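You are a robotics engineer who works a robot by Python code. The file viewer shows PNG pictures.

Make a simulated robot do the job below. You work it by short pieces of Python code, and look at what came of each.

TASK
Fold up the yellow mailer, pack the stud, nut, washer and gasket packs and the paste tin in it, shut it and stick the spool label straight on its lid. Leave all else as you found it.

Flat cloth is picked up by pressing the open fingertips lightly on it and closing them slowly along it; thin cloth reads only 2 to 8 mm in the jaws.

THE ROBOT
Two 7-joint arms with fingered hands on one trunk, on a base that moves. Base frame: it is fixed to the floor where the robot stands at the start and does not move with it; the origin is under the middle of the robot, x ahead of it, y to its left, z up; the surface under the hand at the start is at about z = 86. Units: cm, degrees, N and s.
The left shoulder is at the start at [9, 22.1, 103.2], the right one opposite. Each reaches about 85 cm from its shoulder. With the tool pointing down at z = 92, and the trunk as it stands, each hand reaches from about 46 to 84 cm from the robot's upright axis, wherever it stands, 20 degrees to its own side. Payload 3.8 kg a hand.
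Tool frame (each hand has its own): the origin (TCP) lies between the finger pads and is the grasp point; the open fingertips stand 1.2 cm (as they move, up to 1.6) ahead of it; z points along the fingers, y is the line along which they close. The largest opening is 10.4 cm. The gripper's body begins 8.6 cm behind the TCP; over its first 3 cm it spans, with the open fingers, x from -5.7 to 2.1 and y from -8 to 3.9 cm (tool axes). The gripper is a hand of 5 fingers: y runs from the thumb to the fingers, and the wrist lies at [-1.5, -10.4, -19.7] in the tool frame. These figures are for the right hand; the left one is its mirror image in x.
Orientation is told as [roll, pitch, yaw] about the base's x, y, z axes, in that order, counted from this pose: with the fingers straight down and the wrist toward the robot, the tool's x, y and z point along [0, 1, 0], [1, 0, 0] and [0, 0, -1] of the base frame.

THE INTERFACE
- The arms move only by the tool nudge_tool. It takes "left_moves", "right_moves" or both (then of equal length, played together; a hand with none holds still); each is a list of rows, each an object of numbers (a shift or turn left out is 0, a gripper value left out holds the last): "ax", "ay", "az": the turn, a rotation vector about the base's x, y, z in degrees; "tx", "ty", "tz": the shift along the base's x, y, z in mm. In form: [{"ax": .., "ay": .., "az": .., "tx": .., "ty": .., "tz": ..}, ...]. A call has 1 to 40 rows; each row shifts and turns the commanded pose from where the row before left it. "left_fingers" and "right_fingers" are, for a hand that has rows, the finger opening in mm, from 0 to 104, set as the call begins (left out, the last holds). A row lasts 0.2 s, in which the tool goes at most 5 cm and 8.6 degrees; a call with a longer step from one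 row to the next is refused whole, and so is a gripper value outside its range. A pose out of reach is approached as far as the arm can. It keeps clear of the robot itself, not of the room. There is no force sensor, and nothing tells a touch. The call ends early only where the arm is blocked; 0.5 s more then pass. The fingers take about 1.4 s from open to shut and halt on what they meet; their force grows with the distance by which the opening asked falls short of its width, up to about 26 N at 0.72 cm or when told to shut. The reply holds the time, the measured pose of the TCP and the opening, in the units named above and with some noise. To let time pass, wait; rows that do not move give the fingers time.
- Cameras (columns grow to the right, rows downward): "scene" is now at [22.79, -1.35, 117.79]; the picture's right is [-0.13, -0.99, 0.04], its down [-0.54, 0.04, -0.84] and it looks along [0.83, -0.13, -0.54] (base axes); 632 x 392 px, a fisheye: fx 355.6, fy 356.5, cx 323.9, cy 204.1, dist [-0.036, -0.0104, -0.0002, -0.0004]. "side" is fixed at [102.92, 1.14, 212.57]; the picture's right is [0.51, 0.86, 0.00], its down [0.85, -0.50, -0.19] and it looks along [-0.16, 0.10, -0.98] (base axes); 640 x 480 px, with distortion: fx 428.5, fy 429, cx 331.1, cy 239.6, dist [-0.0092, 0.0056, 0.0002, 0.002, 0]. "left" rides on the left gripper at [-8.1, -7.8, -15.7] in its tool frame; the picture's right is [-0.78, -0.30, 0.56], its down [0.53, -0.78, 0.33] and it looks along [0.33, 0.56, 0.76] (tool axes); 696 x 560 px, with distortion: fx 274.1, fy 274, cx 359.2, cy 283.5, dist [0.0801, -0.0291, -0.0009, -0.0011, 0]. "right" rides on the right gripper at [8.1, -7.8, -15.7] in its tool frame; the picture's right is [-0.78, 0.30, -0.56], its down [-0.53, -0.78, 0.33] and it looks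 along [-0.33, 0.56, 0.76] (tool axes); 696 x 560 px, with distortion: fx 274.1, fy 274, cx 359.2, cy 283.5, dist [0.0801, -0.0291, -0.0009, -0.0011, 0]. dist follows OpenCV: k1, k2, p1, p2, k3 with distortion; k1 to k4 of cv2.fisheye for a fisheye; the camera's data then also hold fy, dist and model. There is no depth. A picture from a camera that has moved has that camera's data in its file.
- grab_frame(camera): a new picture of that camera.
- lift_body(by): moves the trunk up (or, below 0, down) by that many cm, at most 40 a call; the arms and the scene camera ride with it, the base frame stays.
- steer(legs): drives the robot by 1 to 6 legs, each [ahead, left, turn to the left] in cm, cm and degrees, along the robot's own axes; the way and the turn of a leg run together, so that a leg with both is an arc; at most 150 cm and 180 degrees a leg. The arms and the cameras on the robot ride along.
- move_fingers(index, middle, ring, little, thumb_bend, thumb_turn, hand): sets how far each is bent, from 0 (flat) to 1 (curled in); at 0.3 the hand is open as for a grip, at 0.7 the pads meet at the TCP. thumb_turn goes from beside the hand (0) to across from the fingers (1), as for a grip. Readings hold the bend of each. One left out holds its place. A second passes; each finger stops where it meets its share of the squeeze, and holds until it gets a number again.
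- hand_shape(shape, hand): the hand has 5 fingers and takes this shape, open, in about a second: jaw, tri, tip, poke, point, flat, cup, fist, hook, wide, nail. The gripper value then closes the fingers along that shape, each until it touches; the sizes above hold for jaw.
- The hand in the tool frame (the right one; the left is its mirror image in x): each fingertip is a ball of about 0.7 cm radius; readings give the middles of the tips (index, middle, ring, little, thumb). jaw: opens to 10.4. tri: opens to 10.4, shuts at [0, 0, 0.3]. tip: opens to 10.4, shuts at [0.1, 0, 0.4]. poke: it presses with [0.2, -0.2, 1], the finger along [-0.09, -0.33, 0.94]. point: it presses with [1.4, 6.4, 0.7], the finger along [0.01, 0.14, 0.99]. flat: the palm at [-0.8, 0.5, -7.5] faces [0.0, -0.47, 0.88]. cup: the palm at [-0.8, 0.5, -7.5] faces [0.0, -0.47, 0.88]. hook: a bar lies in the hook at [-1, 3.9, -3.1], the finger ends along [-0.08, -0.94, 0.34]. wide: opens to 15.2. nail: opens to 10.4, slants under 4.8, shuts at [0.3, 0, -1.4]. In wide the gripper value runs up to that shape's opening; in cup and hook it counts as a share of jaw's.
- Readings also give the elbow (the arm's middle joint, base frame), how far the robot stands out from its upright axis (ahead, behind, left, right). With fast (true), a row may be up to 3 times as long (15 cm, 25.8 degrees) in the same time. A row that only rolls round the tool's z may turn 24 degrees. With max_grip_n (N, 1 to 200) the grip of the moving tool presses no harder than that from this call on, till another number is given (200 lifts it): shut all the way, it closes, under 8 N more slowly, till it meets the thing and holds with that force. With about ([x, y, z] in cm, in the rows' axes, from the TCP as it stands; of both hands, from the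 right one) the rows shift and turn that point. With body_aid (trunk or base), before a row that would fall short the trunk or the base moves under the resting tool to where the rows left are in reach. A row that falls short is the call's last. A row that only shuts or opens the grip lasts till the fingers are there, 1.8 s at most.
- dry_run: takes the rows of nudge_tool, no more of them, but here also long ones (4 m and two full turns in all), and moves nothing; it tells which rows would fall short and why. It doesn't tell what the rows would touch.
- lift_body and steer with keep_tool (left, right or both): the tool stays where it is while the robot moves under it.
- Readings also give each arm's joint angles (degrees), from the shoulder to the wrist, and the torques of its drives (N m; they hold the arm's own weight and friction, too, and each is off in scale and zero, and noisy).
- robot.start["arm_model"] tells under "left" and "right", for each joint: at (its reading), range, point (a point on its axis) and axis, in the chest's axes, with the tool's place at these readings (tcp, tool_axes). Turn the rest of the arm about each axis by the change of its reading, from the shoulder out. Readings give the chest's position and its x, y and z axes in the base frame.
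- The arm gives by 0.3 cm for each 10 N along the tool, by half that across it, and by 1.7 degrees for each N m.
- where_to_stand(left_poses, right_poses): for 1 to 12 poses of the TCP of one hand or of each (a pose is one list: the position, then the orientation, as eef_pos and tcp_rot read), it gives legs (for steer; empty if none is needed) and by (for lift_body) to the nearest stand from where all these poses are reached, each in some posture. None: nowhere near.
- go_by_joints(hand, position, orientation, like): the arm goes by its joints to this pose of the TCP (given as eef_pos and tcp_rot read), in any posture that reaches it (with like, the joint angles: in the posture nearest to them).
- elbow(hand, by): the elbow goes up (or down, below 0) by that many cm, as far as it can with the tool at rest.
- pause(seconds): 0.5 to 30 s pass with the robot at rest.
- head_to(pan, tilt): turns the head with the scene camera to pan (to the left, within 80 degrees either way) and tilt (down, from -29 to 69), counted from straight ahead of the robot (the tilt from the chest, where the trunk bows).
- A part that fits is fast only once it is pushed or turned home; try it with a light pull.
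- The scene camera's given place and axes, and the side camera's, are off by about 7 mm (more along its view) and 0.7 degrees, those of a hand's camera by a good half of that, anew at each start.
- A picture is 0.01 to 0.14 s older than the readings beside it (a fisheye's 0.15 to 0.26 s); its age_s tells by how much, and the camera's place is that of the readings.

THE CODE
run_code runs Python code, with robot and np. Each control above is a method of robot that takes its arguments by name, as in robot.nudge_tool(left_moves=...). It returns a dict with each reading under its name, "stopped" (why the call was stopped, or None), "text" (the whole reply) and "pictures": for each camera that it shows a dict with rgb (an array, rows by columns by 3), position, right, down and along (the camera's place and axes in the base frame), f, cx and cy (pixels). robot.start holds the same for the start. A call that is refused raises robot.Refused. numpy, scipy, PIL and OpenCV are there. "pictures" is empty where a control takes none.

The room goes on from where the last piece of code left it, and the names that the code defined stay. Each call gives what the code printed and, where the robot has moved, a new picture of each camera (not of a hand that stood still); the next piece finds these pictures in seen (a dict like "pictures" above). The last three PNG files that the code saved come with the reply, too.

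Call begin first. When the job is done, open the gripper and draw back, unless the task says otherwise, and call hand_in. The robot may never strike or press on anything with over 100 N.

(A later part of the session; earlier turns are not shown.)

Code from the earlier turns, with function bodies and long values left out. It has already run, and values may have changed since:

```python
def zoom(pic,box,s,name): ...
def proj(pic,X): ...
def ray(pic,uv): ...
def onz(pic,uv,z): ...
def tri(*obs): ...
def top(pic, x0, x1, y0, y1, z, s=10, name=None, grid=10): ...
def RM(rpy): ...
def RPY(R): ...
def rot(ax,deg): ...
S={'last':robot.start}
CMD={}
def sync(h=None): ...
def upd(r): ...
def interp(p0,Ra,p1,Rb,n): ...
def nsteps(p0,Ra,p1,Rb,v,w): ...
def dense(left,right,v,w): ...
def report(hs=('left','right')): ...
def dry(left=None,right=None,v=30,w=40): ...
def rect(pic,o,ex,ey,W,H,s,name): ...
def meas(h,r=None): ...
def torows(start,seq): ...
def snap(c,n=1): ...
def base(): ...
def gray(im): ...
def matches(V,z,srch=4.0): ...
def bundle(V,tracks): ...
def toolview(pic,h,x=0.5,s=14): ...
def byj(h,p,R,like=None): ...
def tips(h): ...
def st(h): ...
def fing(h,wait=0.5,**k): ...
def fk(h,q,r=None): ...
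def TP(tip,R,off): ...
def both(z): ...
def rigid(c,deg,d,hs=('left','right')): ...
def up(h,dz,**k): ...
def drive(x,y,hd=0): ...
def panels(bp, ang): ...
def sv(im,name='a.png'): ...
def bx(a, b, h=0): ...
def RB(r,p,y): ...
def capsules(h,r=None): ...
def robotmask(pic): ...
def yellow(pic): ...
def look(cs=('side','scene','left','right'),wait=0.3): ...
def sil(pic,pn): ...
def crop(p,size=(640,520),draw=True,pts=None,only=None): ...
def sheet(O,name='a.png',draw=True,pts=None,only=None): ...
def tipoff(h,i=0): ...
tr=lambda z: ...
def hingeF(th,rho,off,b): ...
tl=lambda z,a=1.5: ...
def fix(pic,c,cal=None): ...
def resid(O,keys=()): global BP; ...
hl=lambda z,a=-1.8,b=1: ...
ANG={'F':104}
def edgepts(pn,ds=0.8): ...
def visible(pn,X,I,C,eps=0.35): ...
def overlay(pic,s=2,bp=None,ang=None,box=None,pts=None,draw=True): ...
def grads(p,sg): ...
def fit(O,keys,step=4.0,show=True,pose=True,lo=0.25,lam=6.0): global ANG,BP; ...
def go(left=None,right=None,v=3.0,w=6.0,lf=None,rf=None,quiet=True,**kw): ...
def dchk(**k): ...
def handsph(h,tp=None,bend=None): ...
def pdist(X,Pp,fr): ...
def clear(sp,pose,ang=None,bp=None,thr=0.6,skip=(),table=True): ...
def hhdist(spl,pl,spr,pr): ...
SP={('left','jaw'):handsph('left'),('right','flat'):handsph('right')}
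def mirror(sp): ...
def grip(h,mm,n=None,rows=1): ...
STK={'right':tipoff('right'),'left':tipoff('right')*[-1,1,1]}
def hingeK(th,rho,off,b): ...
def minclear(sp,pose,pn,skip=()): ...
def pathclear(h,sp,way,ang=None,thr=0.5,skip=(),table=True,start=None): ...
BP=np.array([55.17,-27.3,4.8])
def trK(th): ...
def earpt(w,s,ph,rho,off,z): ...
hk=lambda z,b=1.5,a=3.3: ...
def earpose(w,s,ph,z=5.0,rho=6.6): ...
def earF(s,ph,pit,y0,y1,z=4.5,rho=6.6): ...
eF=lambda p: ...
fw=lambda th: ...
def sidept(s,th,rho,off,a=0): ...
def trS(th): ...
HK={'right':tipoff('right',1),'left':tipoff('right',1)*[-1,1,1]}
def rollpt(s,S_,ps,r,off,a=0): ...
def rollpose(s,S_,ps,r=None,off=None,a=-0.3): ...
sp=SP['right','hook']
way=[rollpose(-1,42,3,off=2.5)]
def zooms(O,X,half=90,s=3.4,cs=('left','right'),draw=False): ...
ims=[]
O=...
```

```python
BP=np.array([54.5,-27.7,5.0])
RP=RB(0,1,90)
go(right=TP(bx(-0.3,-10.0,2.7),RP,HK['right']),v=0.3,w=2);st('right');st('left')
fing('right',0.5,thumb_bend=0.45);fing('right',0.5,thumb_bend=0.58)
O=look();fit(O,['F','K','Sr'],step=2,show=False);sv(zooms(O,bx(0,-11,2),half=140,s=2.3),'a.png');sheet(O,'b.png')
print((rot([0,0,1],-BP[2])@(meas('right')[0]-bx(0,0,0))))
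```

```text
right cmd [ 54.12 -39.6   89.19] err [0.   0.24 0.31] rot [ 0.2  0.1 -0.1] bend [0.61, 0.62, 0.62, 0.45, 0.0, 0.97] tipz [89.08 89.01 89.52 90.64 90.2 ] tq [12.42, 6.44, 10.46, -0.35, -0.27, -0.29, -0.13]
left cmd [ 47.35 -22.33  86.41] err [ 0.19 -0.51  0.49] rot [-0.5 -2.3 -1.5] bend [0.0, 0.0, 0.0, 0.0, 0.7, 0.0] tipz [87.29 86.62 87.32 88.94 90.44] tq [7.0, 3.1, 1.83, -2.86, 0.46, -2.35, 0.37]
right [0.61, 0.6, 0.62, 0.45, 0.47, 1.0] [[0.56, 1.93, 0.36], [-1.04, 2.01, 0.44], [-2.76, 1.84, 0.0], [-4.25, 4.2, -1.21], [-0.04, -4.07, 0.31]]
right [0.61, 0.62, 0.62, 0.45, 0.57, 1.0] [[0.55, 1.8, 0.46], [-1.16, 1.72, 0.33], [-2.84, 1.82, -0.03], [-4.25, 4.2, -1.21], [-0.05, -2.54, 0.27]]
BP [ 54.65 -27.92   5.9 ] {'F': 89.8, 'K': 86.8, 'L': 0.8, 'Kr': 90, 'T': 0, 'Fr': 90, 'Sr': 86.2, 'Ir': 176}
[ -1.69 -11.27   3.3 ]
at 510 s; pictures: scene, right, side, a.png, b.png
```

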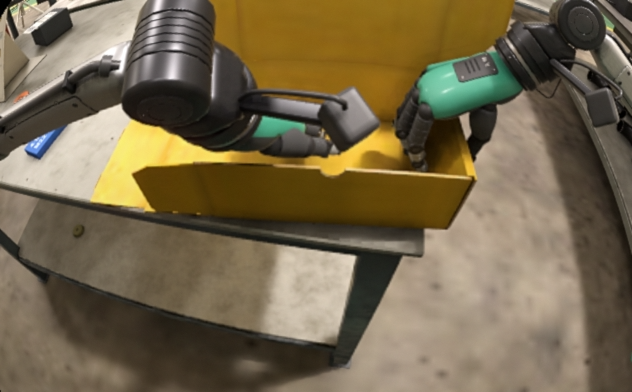

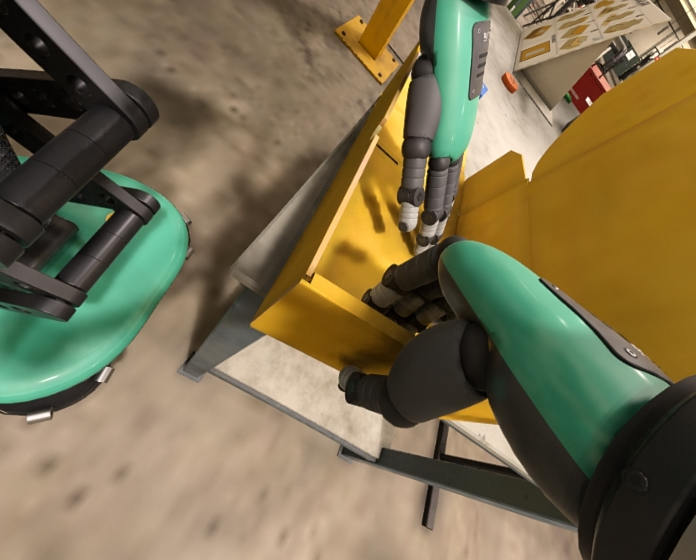

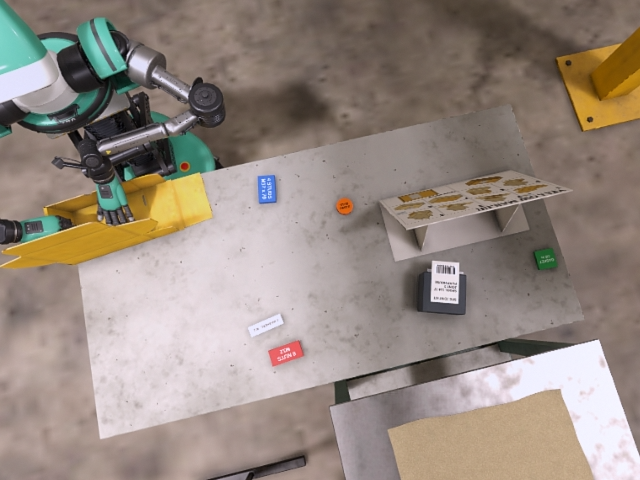

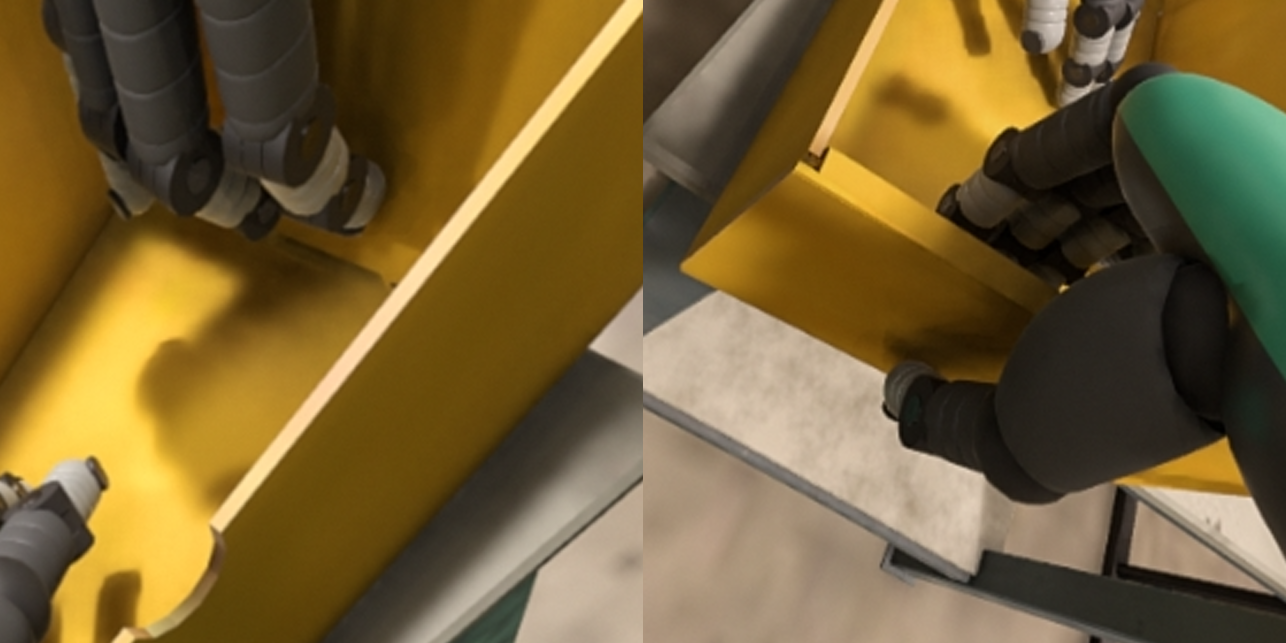

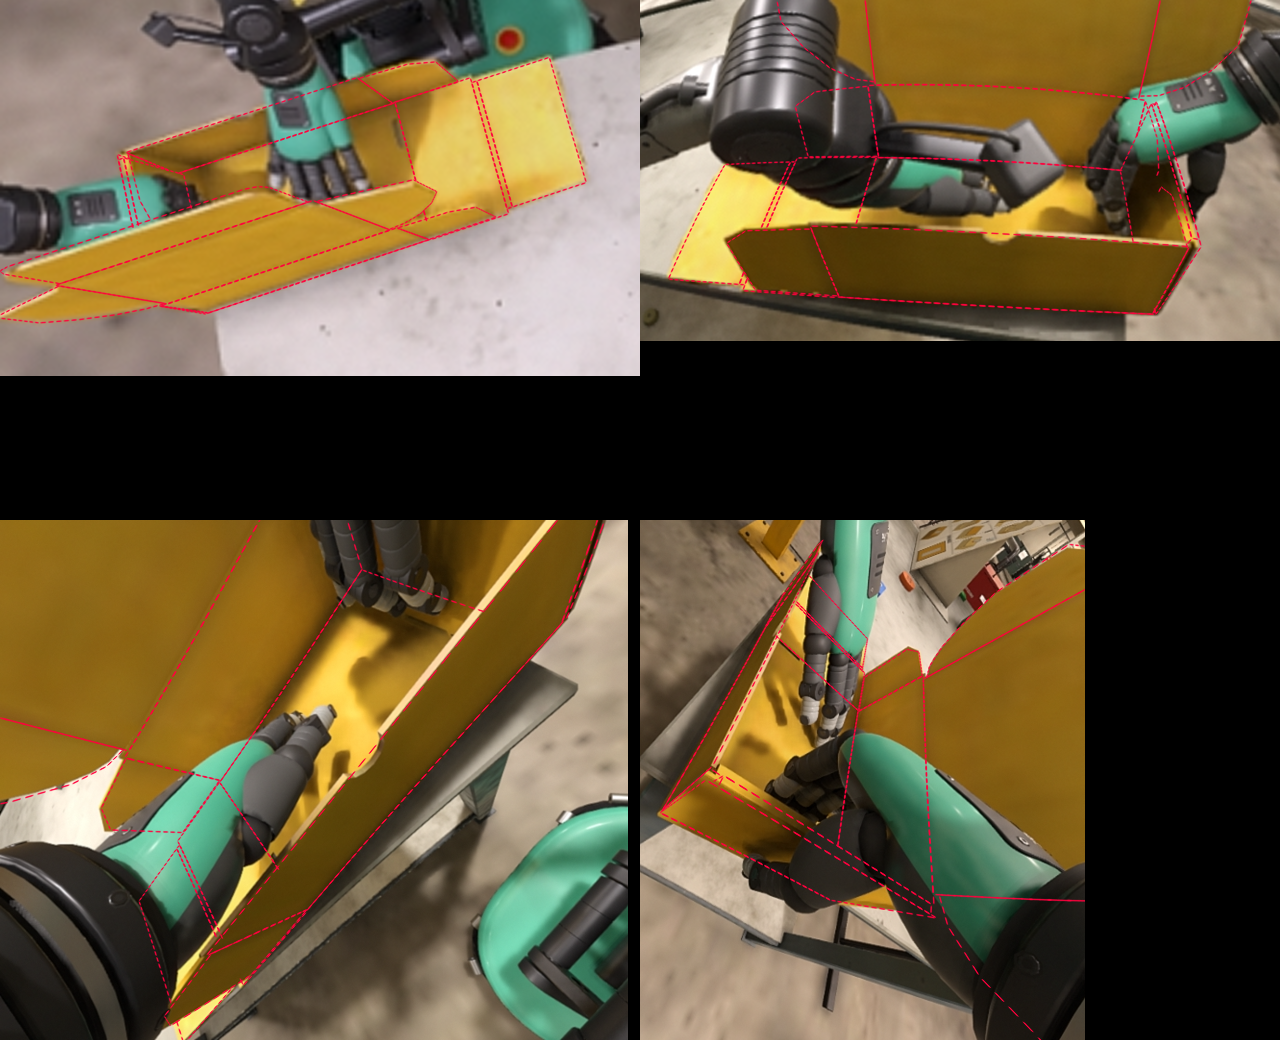

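```python
def inb(X): return rot([0,0,1],-BP[2])@(np.asarray(X)-bx(0,0,0))
ims=[]
for mm,b in [(22,-12.1),(13,-12.4),(0,-12.5)]:
    go(right=(bx(-1.4,b,2.9),RB(0,1,90)),v=0.25,rf=mm,max_grip_n=200);upd(robot.pause(seconds=0.7));st('right');print(S['last']['right_opening'],[inb(t).round(1) for t in tips('right')])
    O=look();ims.append(zooms(O,bx(0,-11,2),half=130,s=1.7))
sv(np.vstack(ims),'a.png');fit(O,['F','K','Sr'],step=2,show=False);sheet(O,'b.png')
```

```text
right cmd [ 54.5  -40.1   88.95] err [0.09 0.16 0.31] rot [ 0.1  0.1 -0.2] bend [0.62, 0.61, 0.62, 0.65, 0.61, 1.0] tipz [88.78 88.81 89.17 90.44 89.1 ] tq [11.29, 5.31, 9.18, -0.22, -0.4, -0.01, -0.05]
2.46 [array([ -1.9, -10.1,   2.7]), array([ -0.2, -10. ,   2.8]), array([  1.4, -10.1,   3.1]), array([  2.9, -10.2,   4.4]), array([ -1.4, -13.5,   3.1])]
right cmd [ 54.53 -40.4   88.95] err [0.07 0.1  0.22] rot [-0.1 -0.   0.2] bend [0.67, 0.66, 0.67, 0.68, 0.65, 1.0] tipz [88.88 88.89 89.28 90.32 89.11] tq [12.13, 3.93, 9.76, 0.74, 0.07, 0.59, -0.01]
1.44 [array([ -1.9, -11.1,   2.8]), array([ -0.2, -11. ,   2.8]), array([  1.4, -11. ,   3.2]), array([  2.9, -11.1,   4.3]), array([ -1.4, -13.3,   3.1])]
right cmd [ 54.54 -40.5   88.95] err [0.07 0.15 0.14] rot [-0.1  0.1  0.6] bend [0.68, 0.67, 0.67, 0.69, 0.68, 1.0] tipz [88.66 88.71 89.2  90.3  89.01] tq [12.37, 4.94, 10.83, -0.13, -0.11, 0.47, 0.04]
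0.8 [array([ -1.6, -11.3,   2.6]), array([ -0.2, -11.3,   2.7]), array([  1.6, -11.1,   3.2]), array([  3. , -11.3,   4.3]), array([ -1.3, -13.1,   3. ])]
BP [ 54.65 -27.62   5.97] {'F': 89.5, 'K': 86.2, 'L': 0.8, 'Kr': 90, 'T': 0, 'Fr': 90, 'Sr': 86.8, 'Ir': 176}
at 516 s; pictures: scene, right, side, a.png, b.png
```

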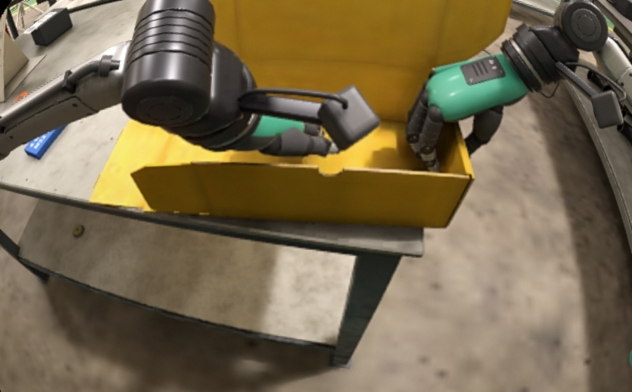

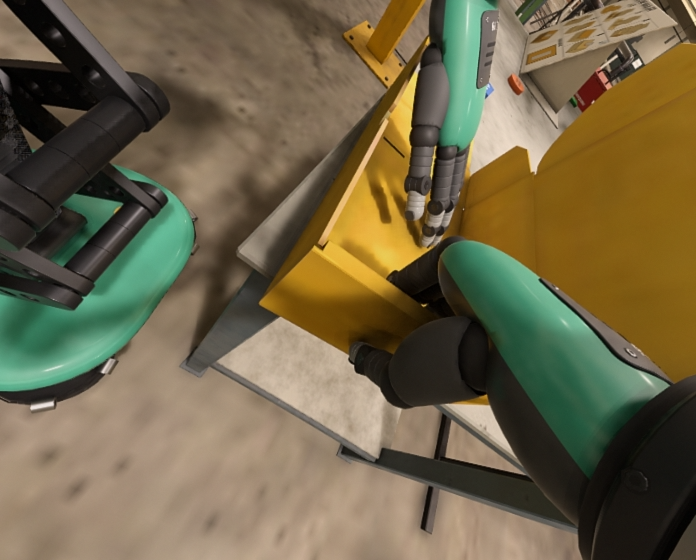

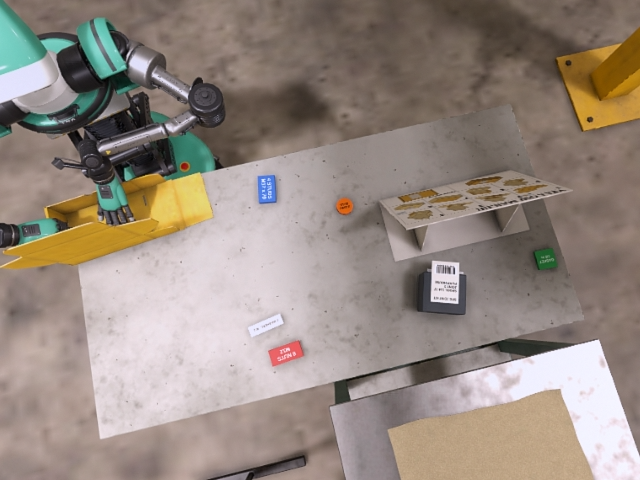

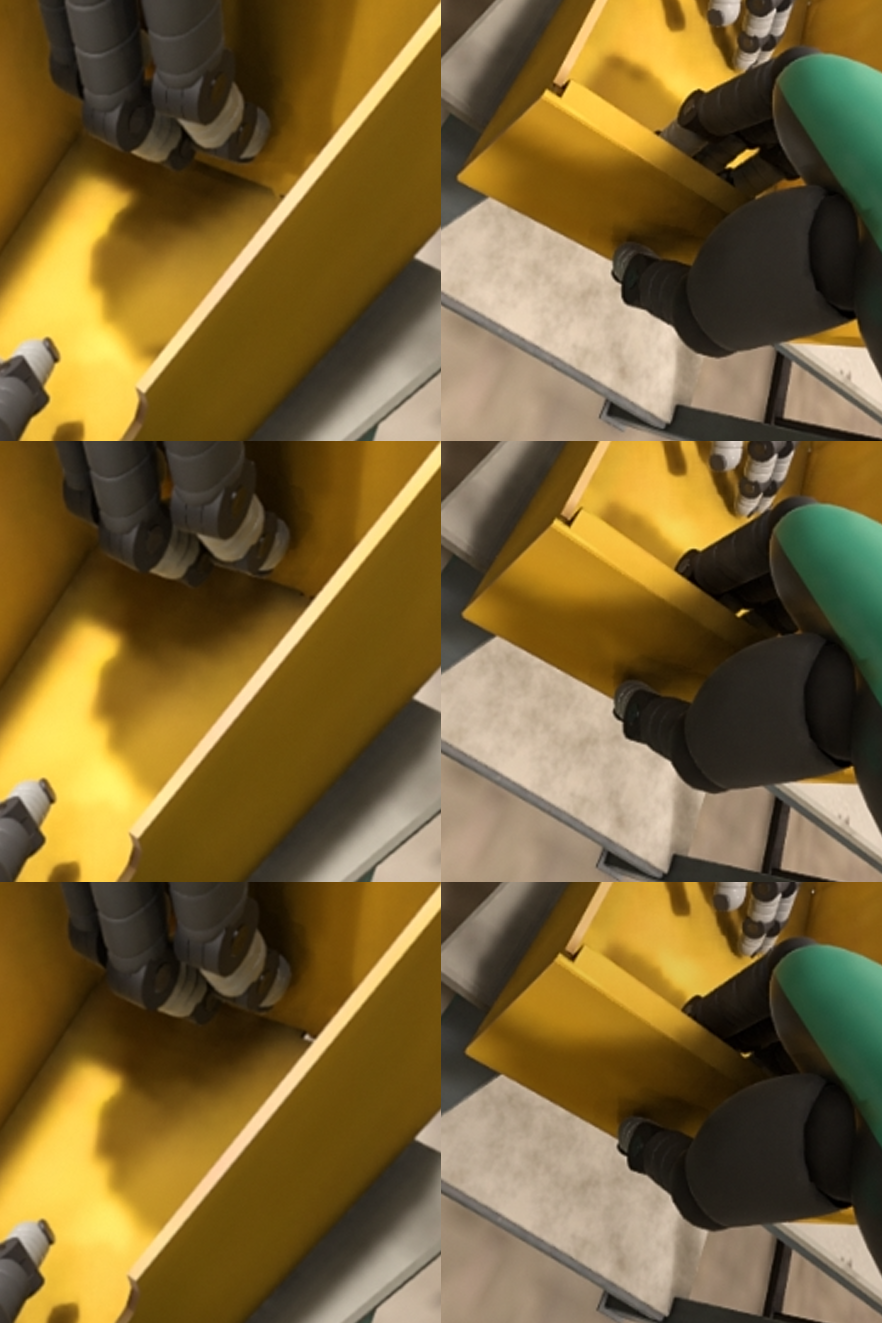

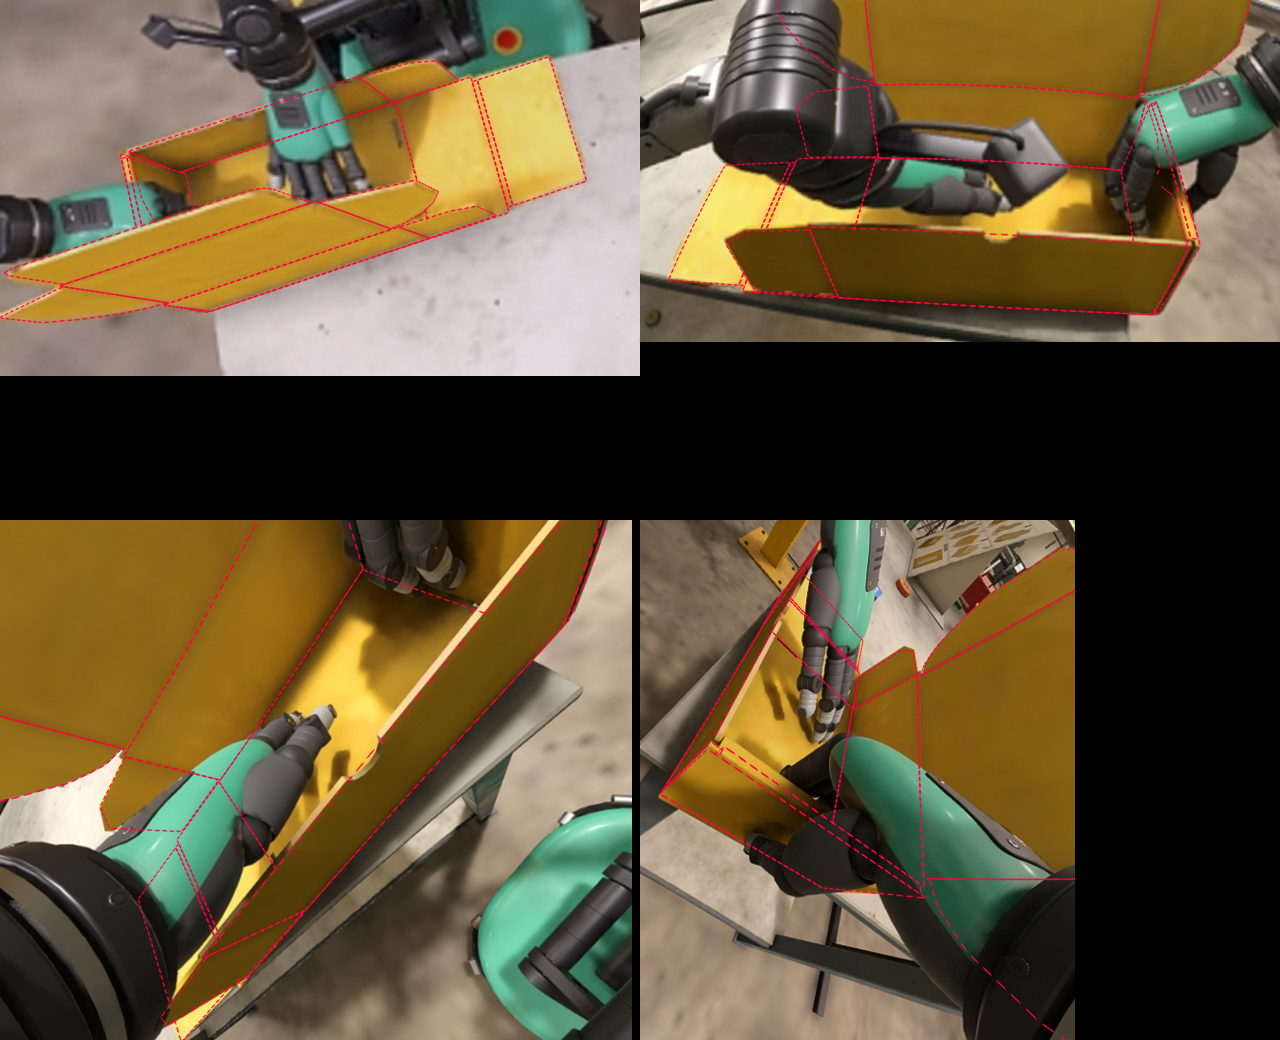

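```python
grip('right',45,None,3);upd(robot.pause(seconds=1))
go(right=(bx(-1.4,-12.4,13),None),v=1.5)
go(right=(bx(-1,-17,16),RB(0,10,70)),v=2)
ANG.update(Sr=90,Ir=180)
O=look();fit(O,['F','K','Sr'],step=2,show=False);sheet(O,'b.png')
O['left']=snap('left',4)
sv(np.hstack([overlay(O['left'],4.5,box=(380,20,530,170),draw=False),overlay(snap('scene',3),4.5,box=(350,70,500,220),draw=False)]),'a.png')
```

```text
right open 4.43 [0.53, 0.53, 0.52, 0.53, 0.54, 1.0] [[0.6, 2.89, 0.31], [-1.11, 2.99, 0.37], [-2.78, 2.95, -0.02], [-4.29, 3.19, -1.14], [-0.06, -3.02, 0.31]]
BP [ 54.8  -27.77   5.97] {'F': 89.5, 'K': 86.2, 'L': 0.8, 'Kr': 90, 'T': 0, 'Fr': 90, 'Sr': 88.0, 'Ir': 180}
at 523 s; pictures: scene, right, side, b.png, a.png
```

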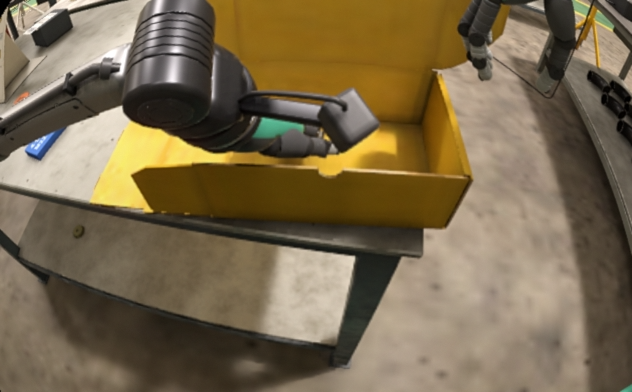

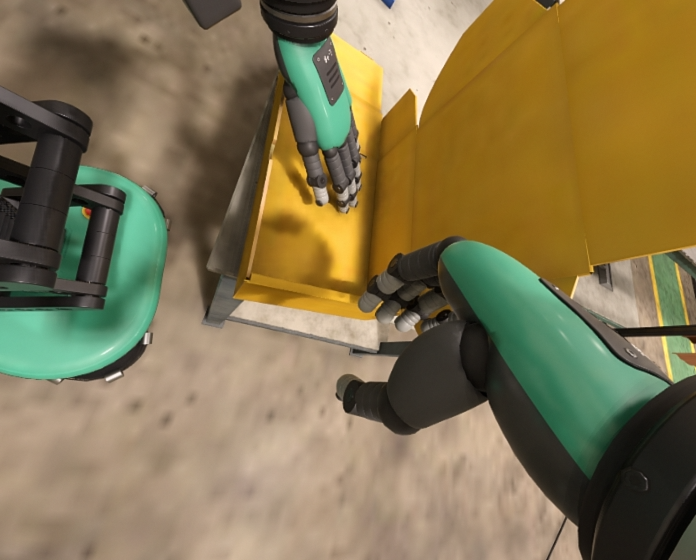

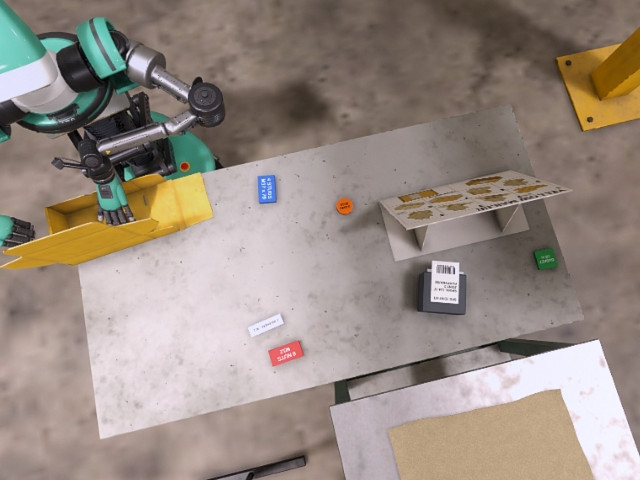

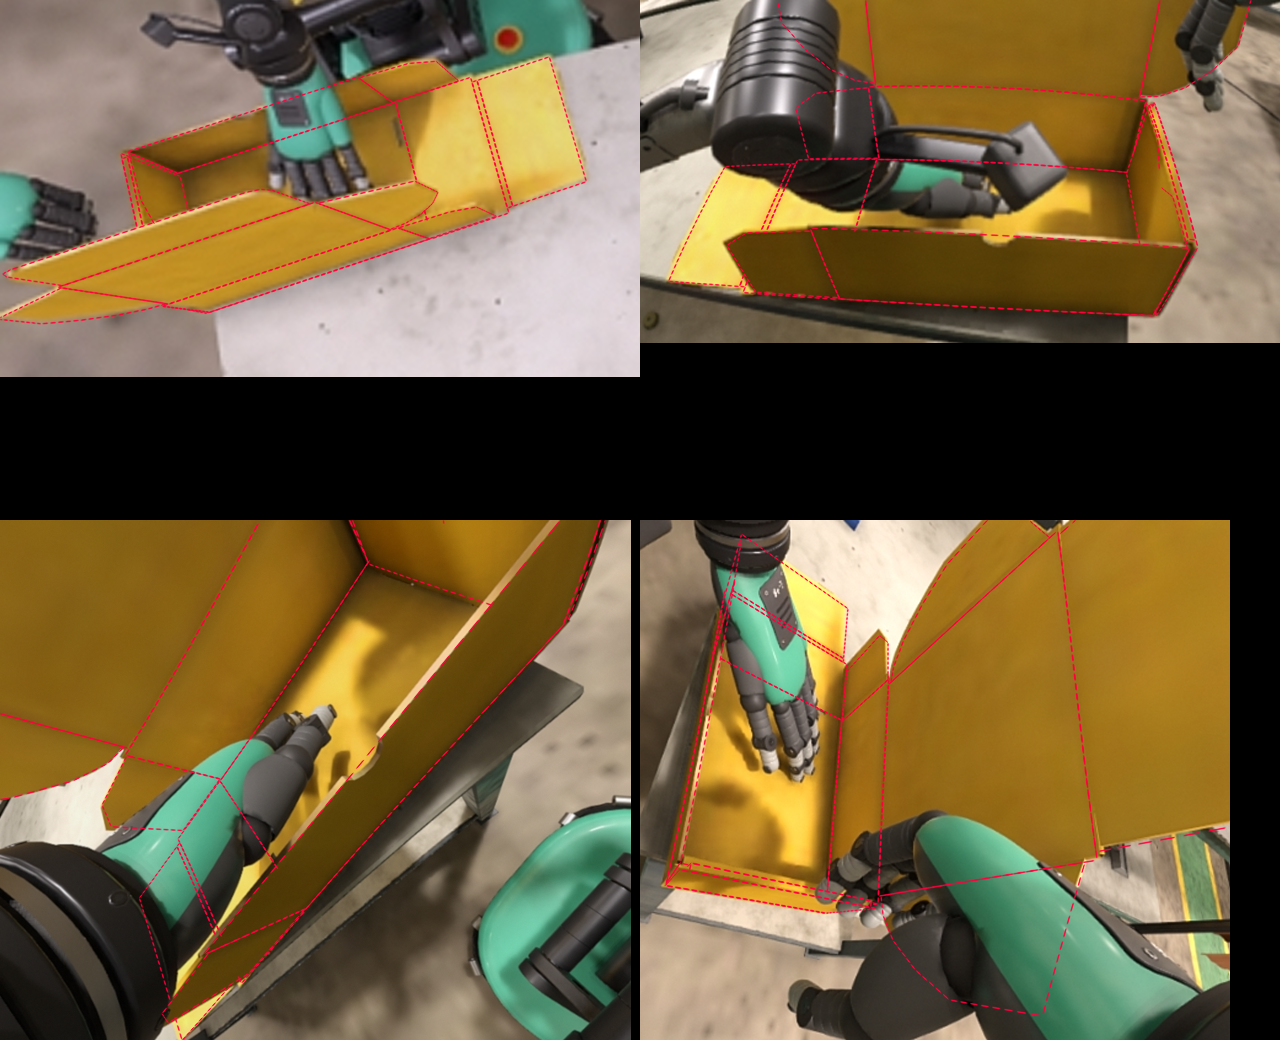

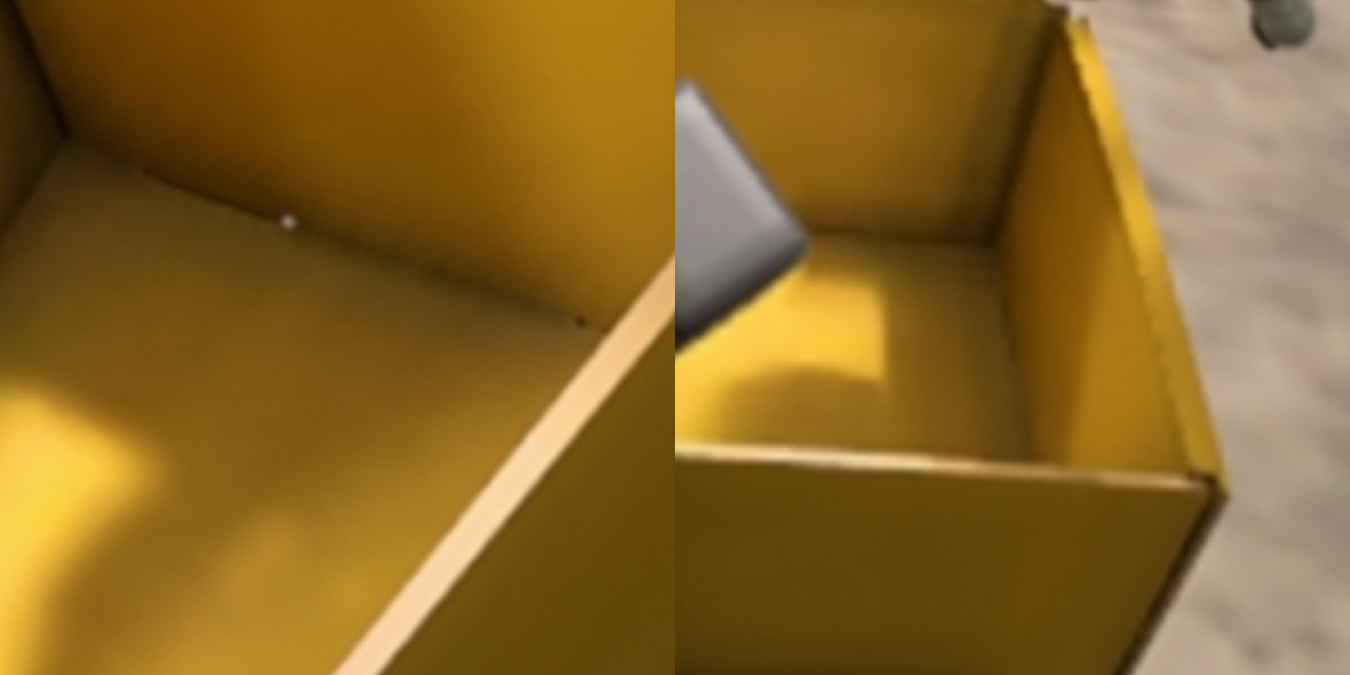

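```python
go(left=(CMD['left'][0]+[0,0.4,1.2],None),v=0.4);go(left=(CMD['left'][0]+[-1,0,13],None),v=1.5)
go(left=(bx(-10,24,17),RB(0,-5,-50)),right=(bx(-14,-20,17),RB(0,5,30)))
upd(robot.hand_shape(shape='flat',hand='right'));upd(robot.hand_shape(shape='point',hand='left'))
fing('left',1.0,index=0.0);fing('left',0.5,index=0.0)
drive(5.5,-28,-3)
upd(robot.head_to(pan=5,tilt=32))
O=look();resid(O,['F','K']);sheet(O)
print(S['last']['right_fingertips'])
```

```text
MSG: ['right hand out of reach, approached as far as the arm can: row 7 (row 7: joint 4 at its end (1 is at the shoulder); short by 1.0 cm and 3.0 degrees)']
left pos [ 42.68  -4.96 102.9 ] rpy [ -0.3  -5.  -43.9] err [0. 0. 0.] ang 0.0 open 9.64 q [86.6, 89.3, -39.0, 130.5, 119.8, -73.1, -9.2]
right pos [ 44.21 -48.72 103.18] rpy [ 0.3  5.6 39.2] err [0. 0. 0.] ang 0.0 open 4.42 q [89.8, 94.3, -27.5, 143.9, 115.9, -87.7, 29.7]
Traceback (most recent call last):
  File "code66", line 3, in <module>
    go(left=(bx(-10,24,17),RB(0,-5,-50)),right=(bx(-14,-20,17),RB(0,5,30)))
    ~~^^^^^^^^^^^^^^^^^^^^^^^^^^^^^^^^^^^^^^^^^^^^^^^^^^^^^^^^^^^^^^^^^^^^^
  File "code38", line 16, in go
    report(list(seq));raise RuntimeError('move ended early')
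                      ^^^^^^^^^^^^^^^^^^^^^^^^^^^^^^^^^^^^^^
RuntimeError: move ended early
at 529 s; pictures: scene, right, left, side
```

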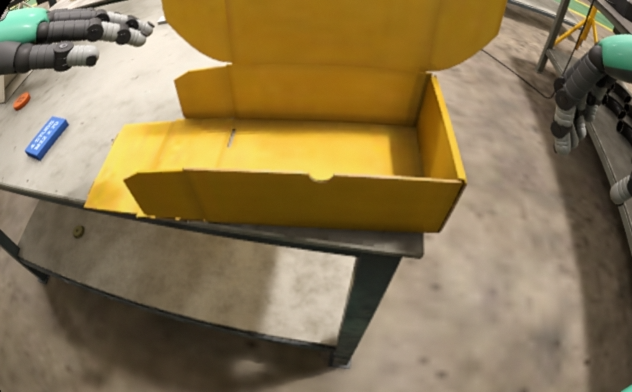

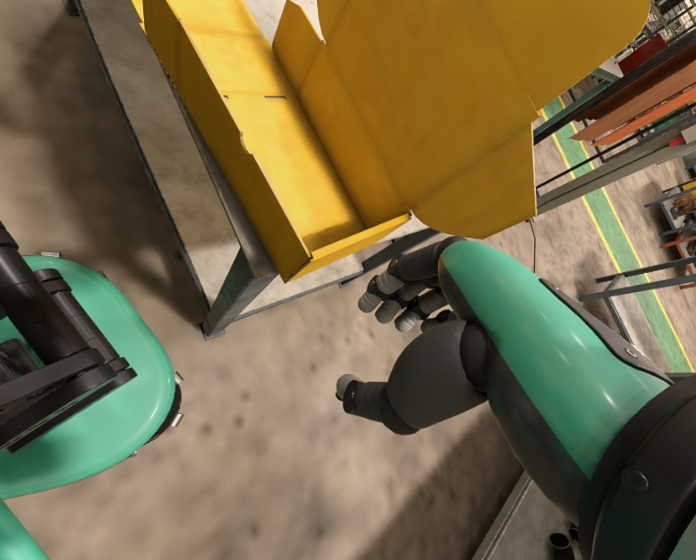

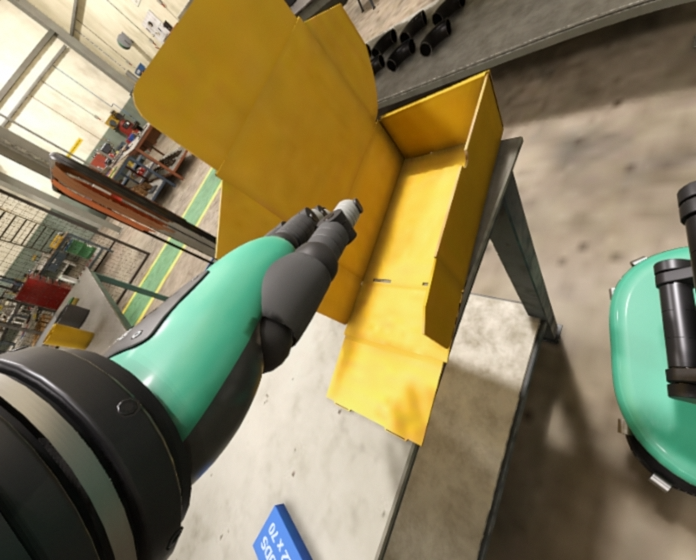

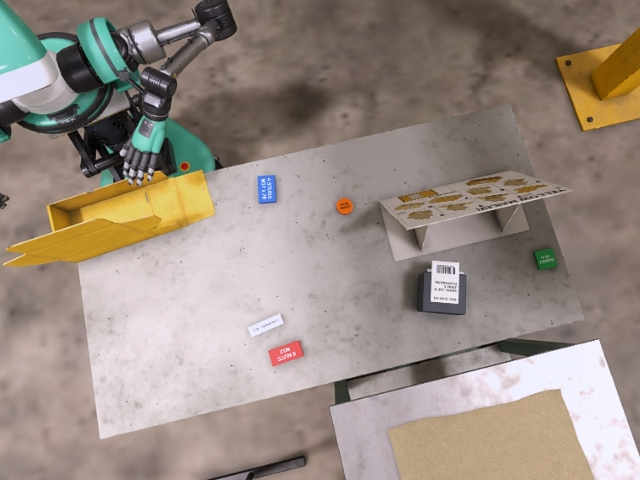

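```python
upd(robot.hand_shape(shape='flat',hand='right'));upd(robot.hand_shape(shape='point',hand='left'))
fing('left',1.0,index=0.0);fing('left',0.5,index=0.0)
drive(5,-29,-2)
upd(robot.head_to(pan=5,tilt=32))
BP=np.array([54.3,-28,7.0])
O=look();resid(O,['F','K']);sheet(O)
print(S['last']['right_fingertips'])
```

```text
left [0.03, 1.0, 0.99, 0.98, 0.99, 0.86] [[-1.21, 9.3, -2.2], [1.03, -0.71, -5.7], [2.52, -1.09, -6.19], [3.68, -0.99, -6.36], [-1.84, 3.02, -2.61]]
left [0.0, 1.0, 0.99, 0.98, 0.99, 0.86] [[-1.07, 9.57, -2.4], [1.03, -0.71, -5.7], [2.52, -1.09, -6.19], [3.68, -0.99, -6.36], [-1.84, 3.02, -2.61]]
base [  5.2  -29.47  -1.7 ] [44.8, 33.8, 58.0, 58.2]
BP [ 54.   -26.95   6.32] {'F': 90.2, 'K': 86.2, 'L': 0.8, 'Kr': 90, 'T': 0, 'Fr': 90, 'Sr': 88.0, 'Ir': 180}
BP [ 54.07 -26.97   6.32] {'F': 90.2, 'K': 86.2, 'L': 0.8, 'Kr': 90, 'T': 0, 'Fr': 90, 'Sr': 88.0, 'Ir': 180}
[[1.19, 9.65, -2.36], [-1.04, 10.55, -1.87], [-3.31, 9.73, -2.49], [-5.51, 7.78, -3.73], [4.1, 5.62, -4.64]]
at 538 s; pictures: scene, right, left, side, a.png
```

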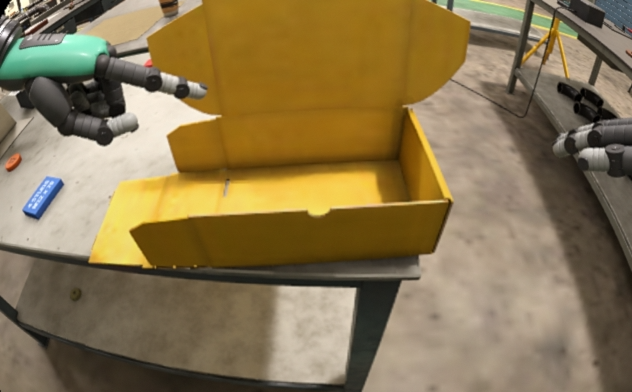

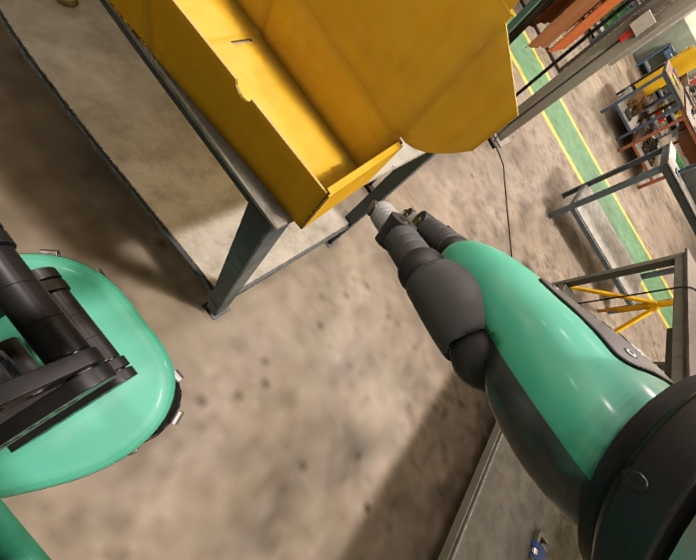

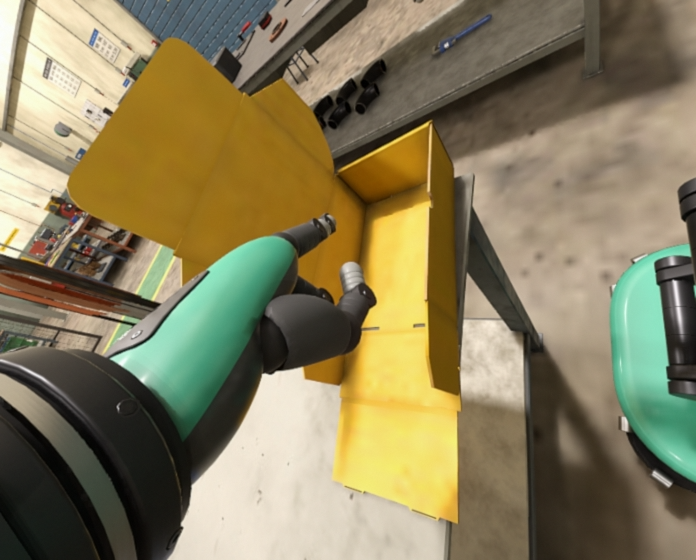

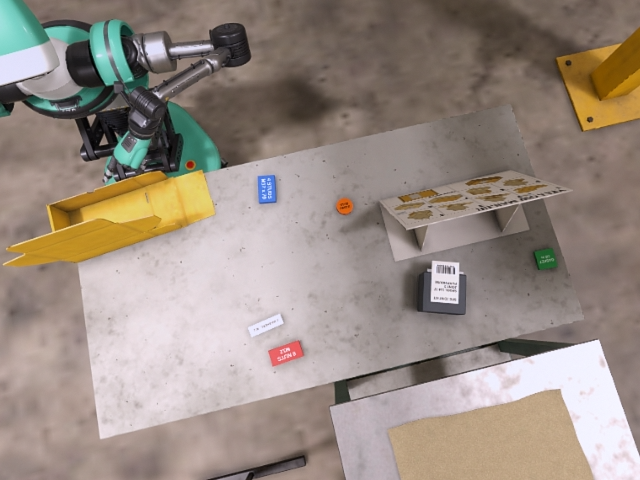

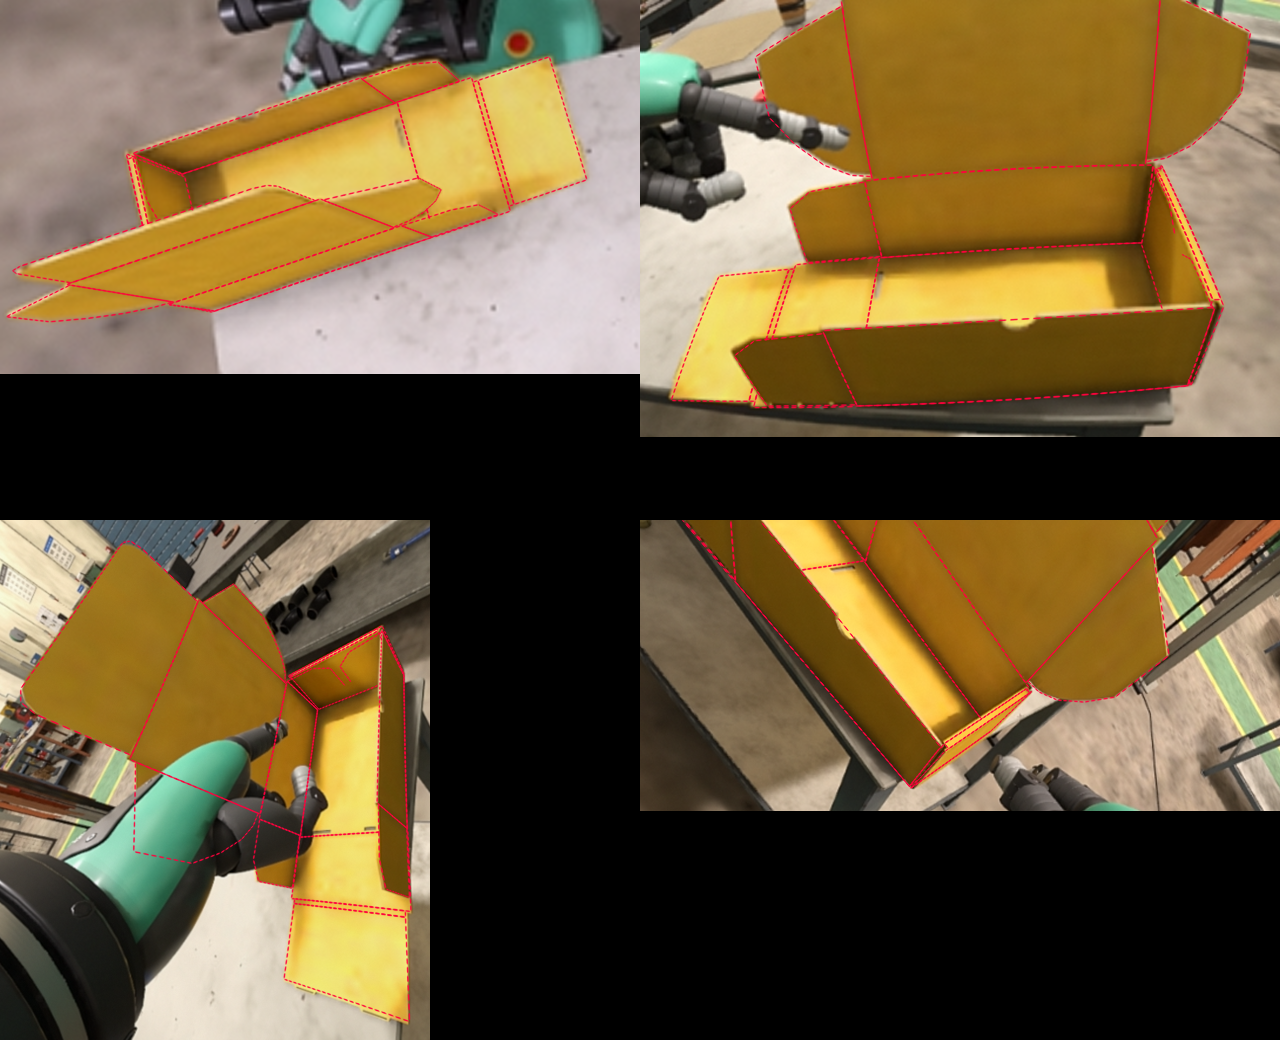

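```python
STK['left']=tipoff('left');spl=SP['left','stick']=handsph('left');spr=SP['right','flat']
pk=lambda a,b=13.0:TP(bx(a,b,5.2),RB(0,-14,-96),STK['left'])
way=[TP(bx(-3,25,15),RB(0,-14,-80),STK['left']),TP(bx(4,25,8),RB(0,-14,-85),STK['left']),TP(bx(11.5,23.5,5.5),RB(0,-14,-94),STK['left']),pk(10.8)]
print(pathclear('left',spl,way));dchk(left=way+[pk(8)])
go(left=way,v=2);go(left=pk(9.6),v=0.5);go(left=pk(8.0),v=0.3);go(left=pk(9.8),v=0.5)
BP+=np.array([-1,0,3]);O=look();fit(O,['F','K','Kl'],step=4);print(bx(-7.7,30.6),bx(-7.7,22),bx(-8.25,12.7))
```

```text
{}
BP [ 53.3  -27.1    9.18] {'F': 90.0, 'K': 85.5, 'L': 0.8, 'Kr': 90, 'T': 0, 'Fr': 90, 'Sr': 88.0, 'Ir': 180, 'Kl': 0.5}
[40.82  1.88 86.05] [42.19 -6.61 86.05] [ 43.13 -15.88  86.05]
at 549 s; pictures: scene, left, side, a.png
```

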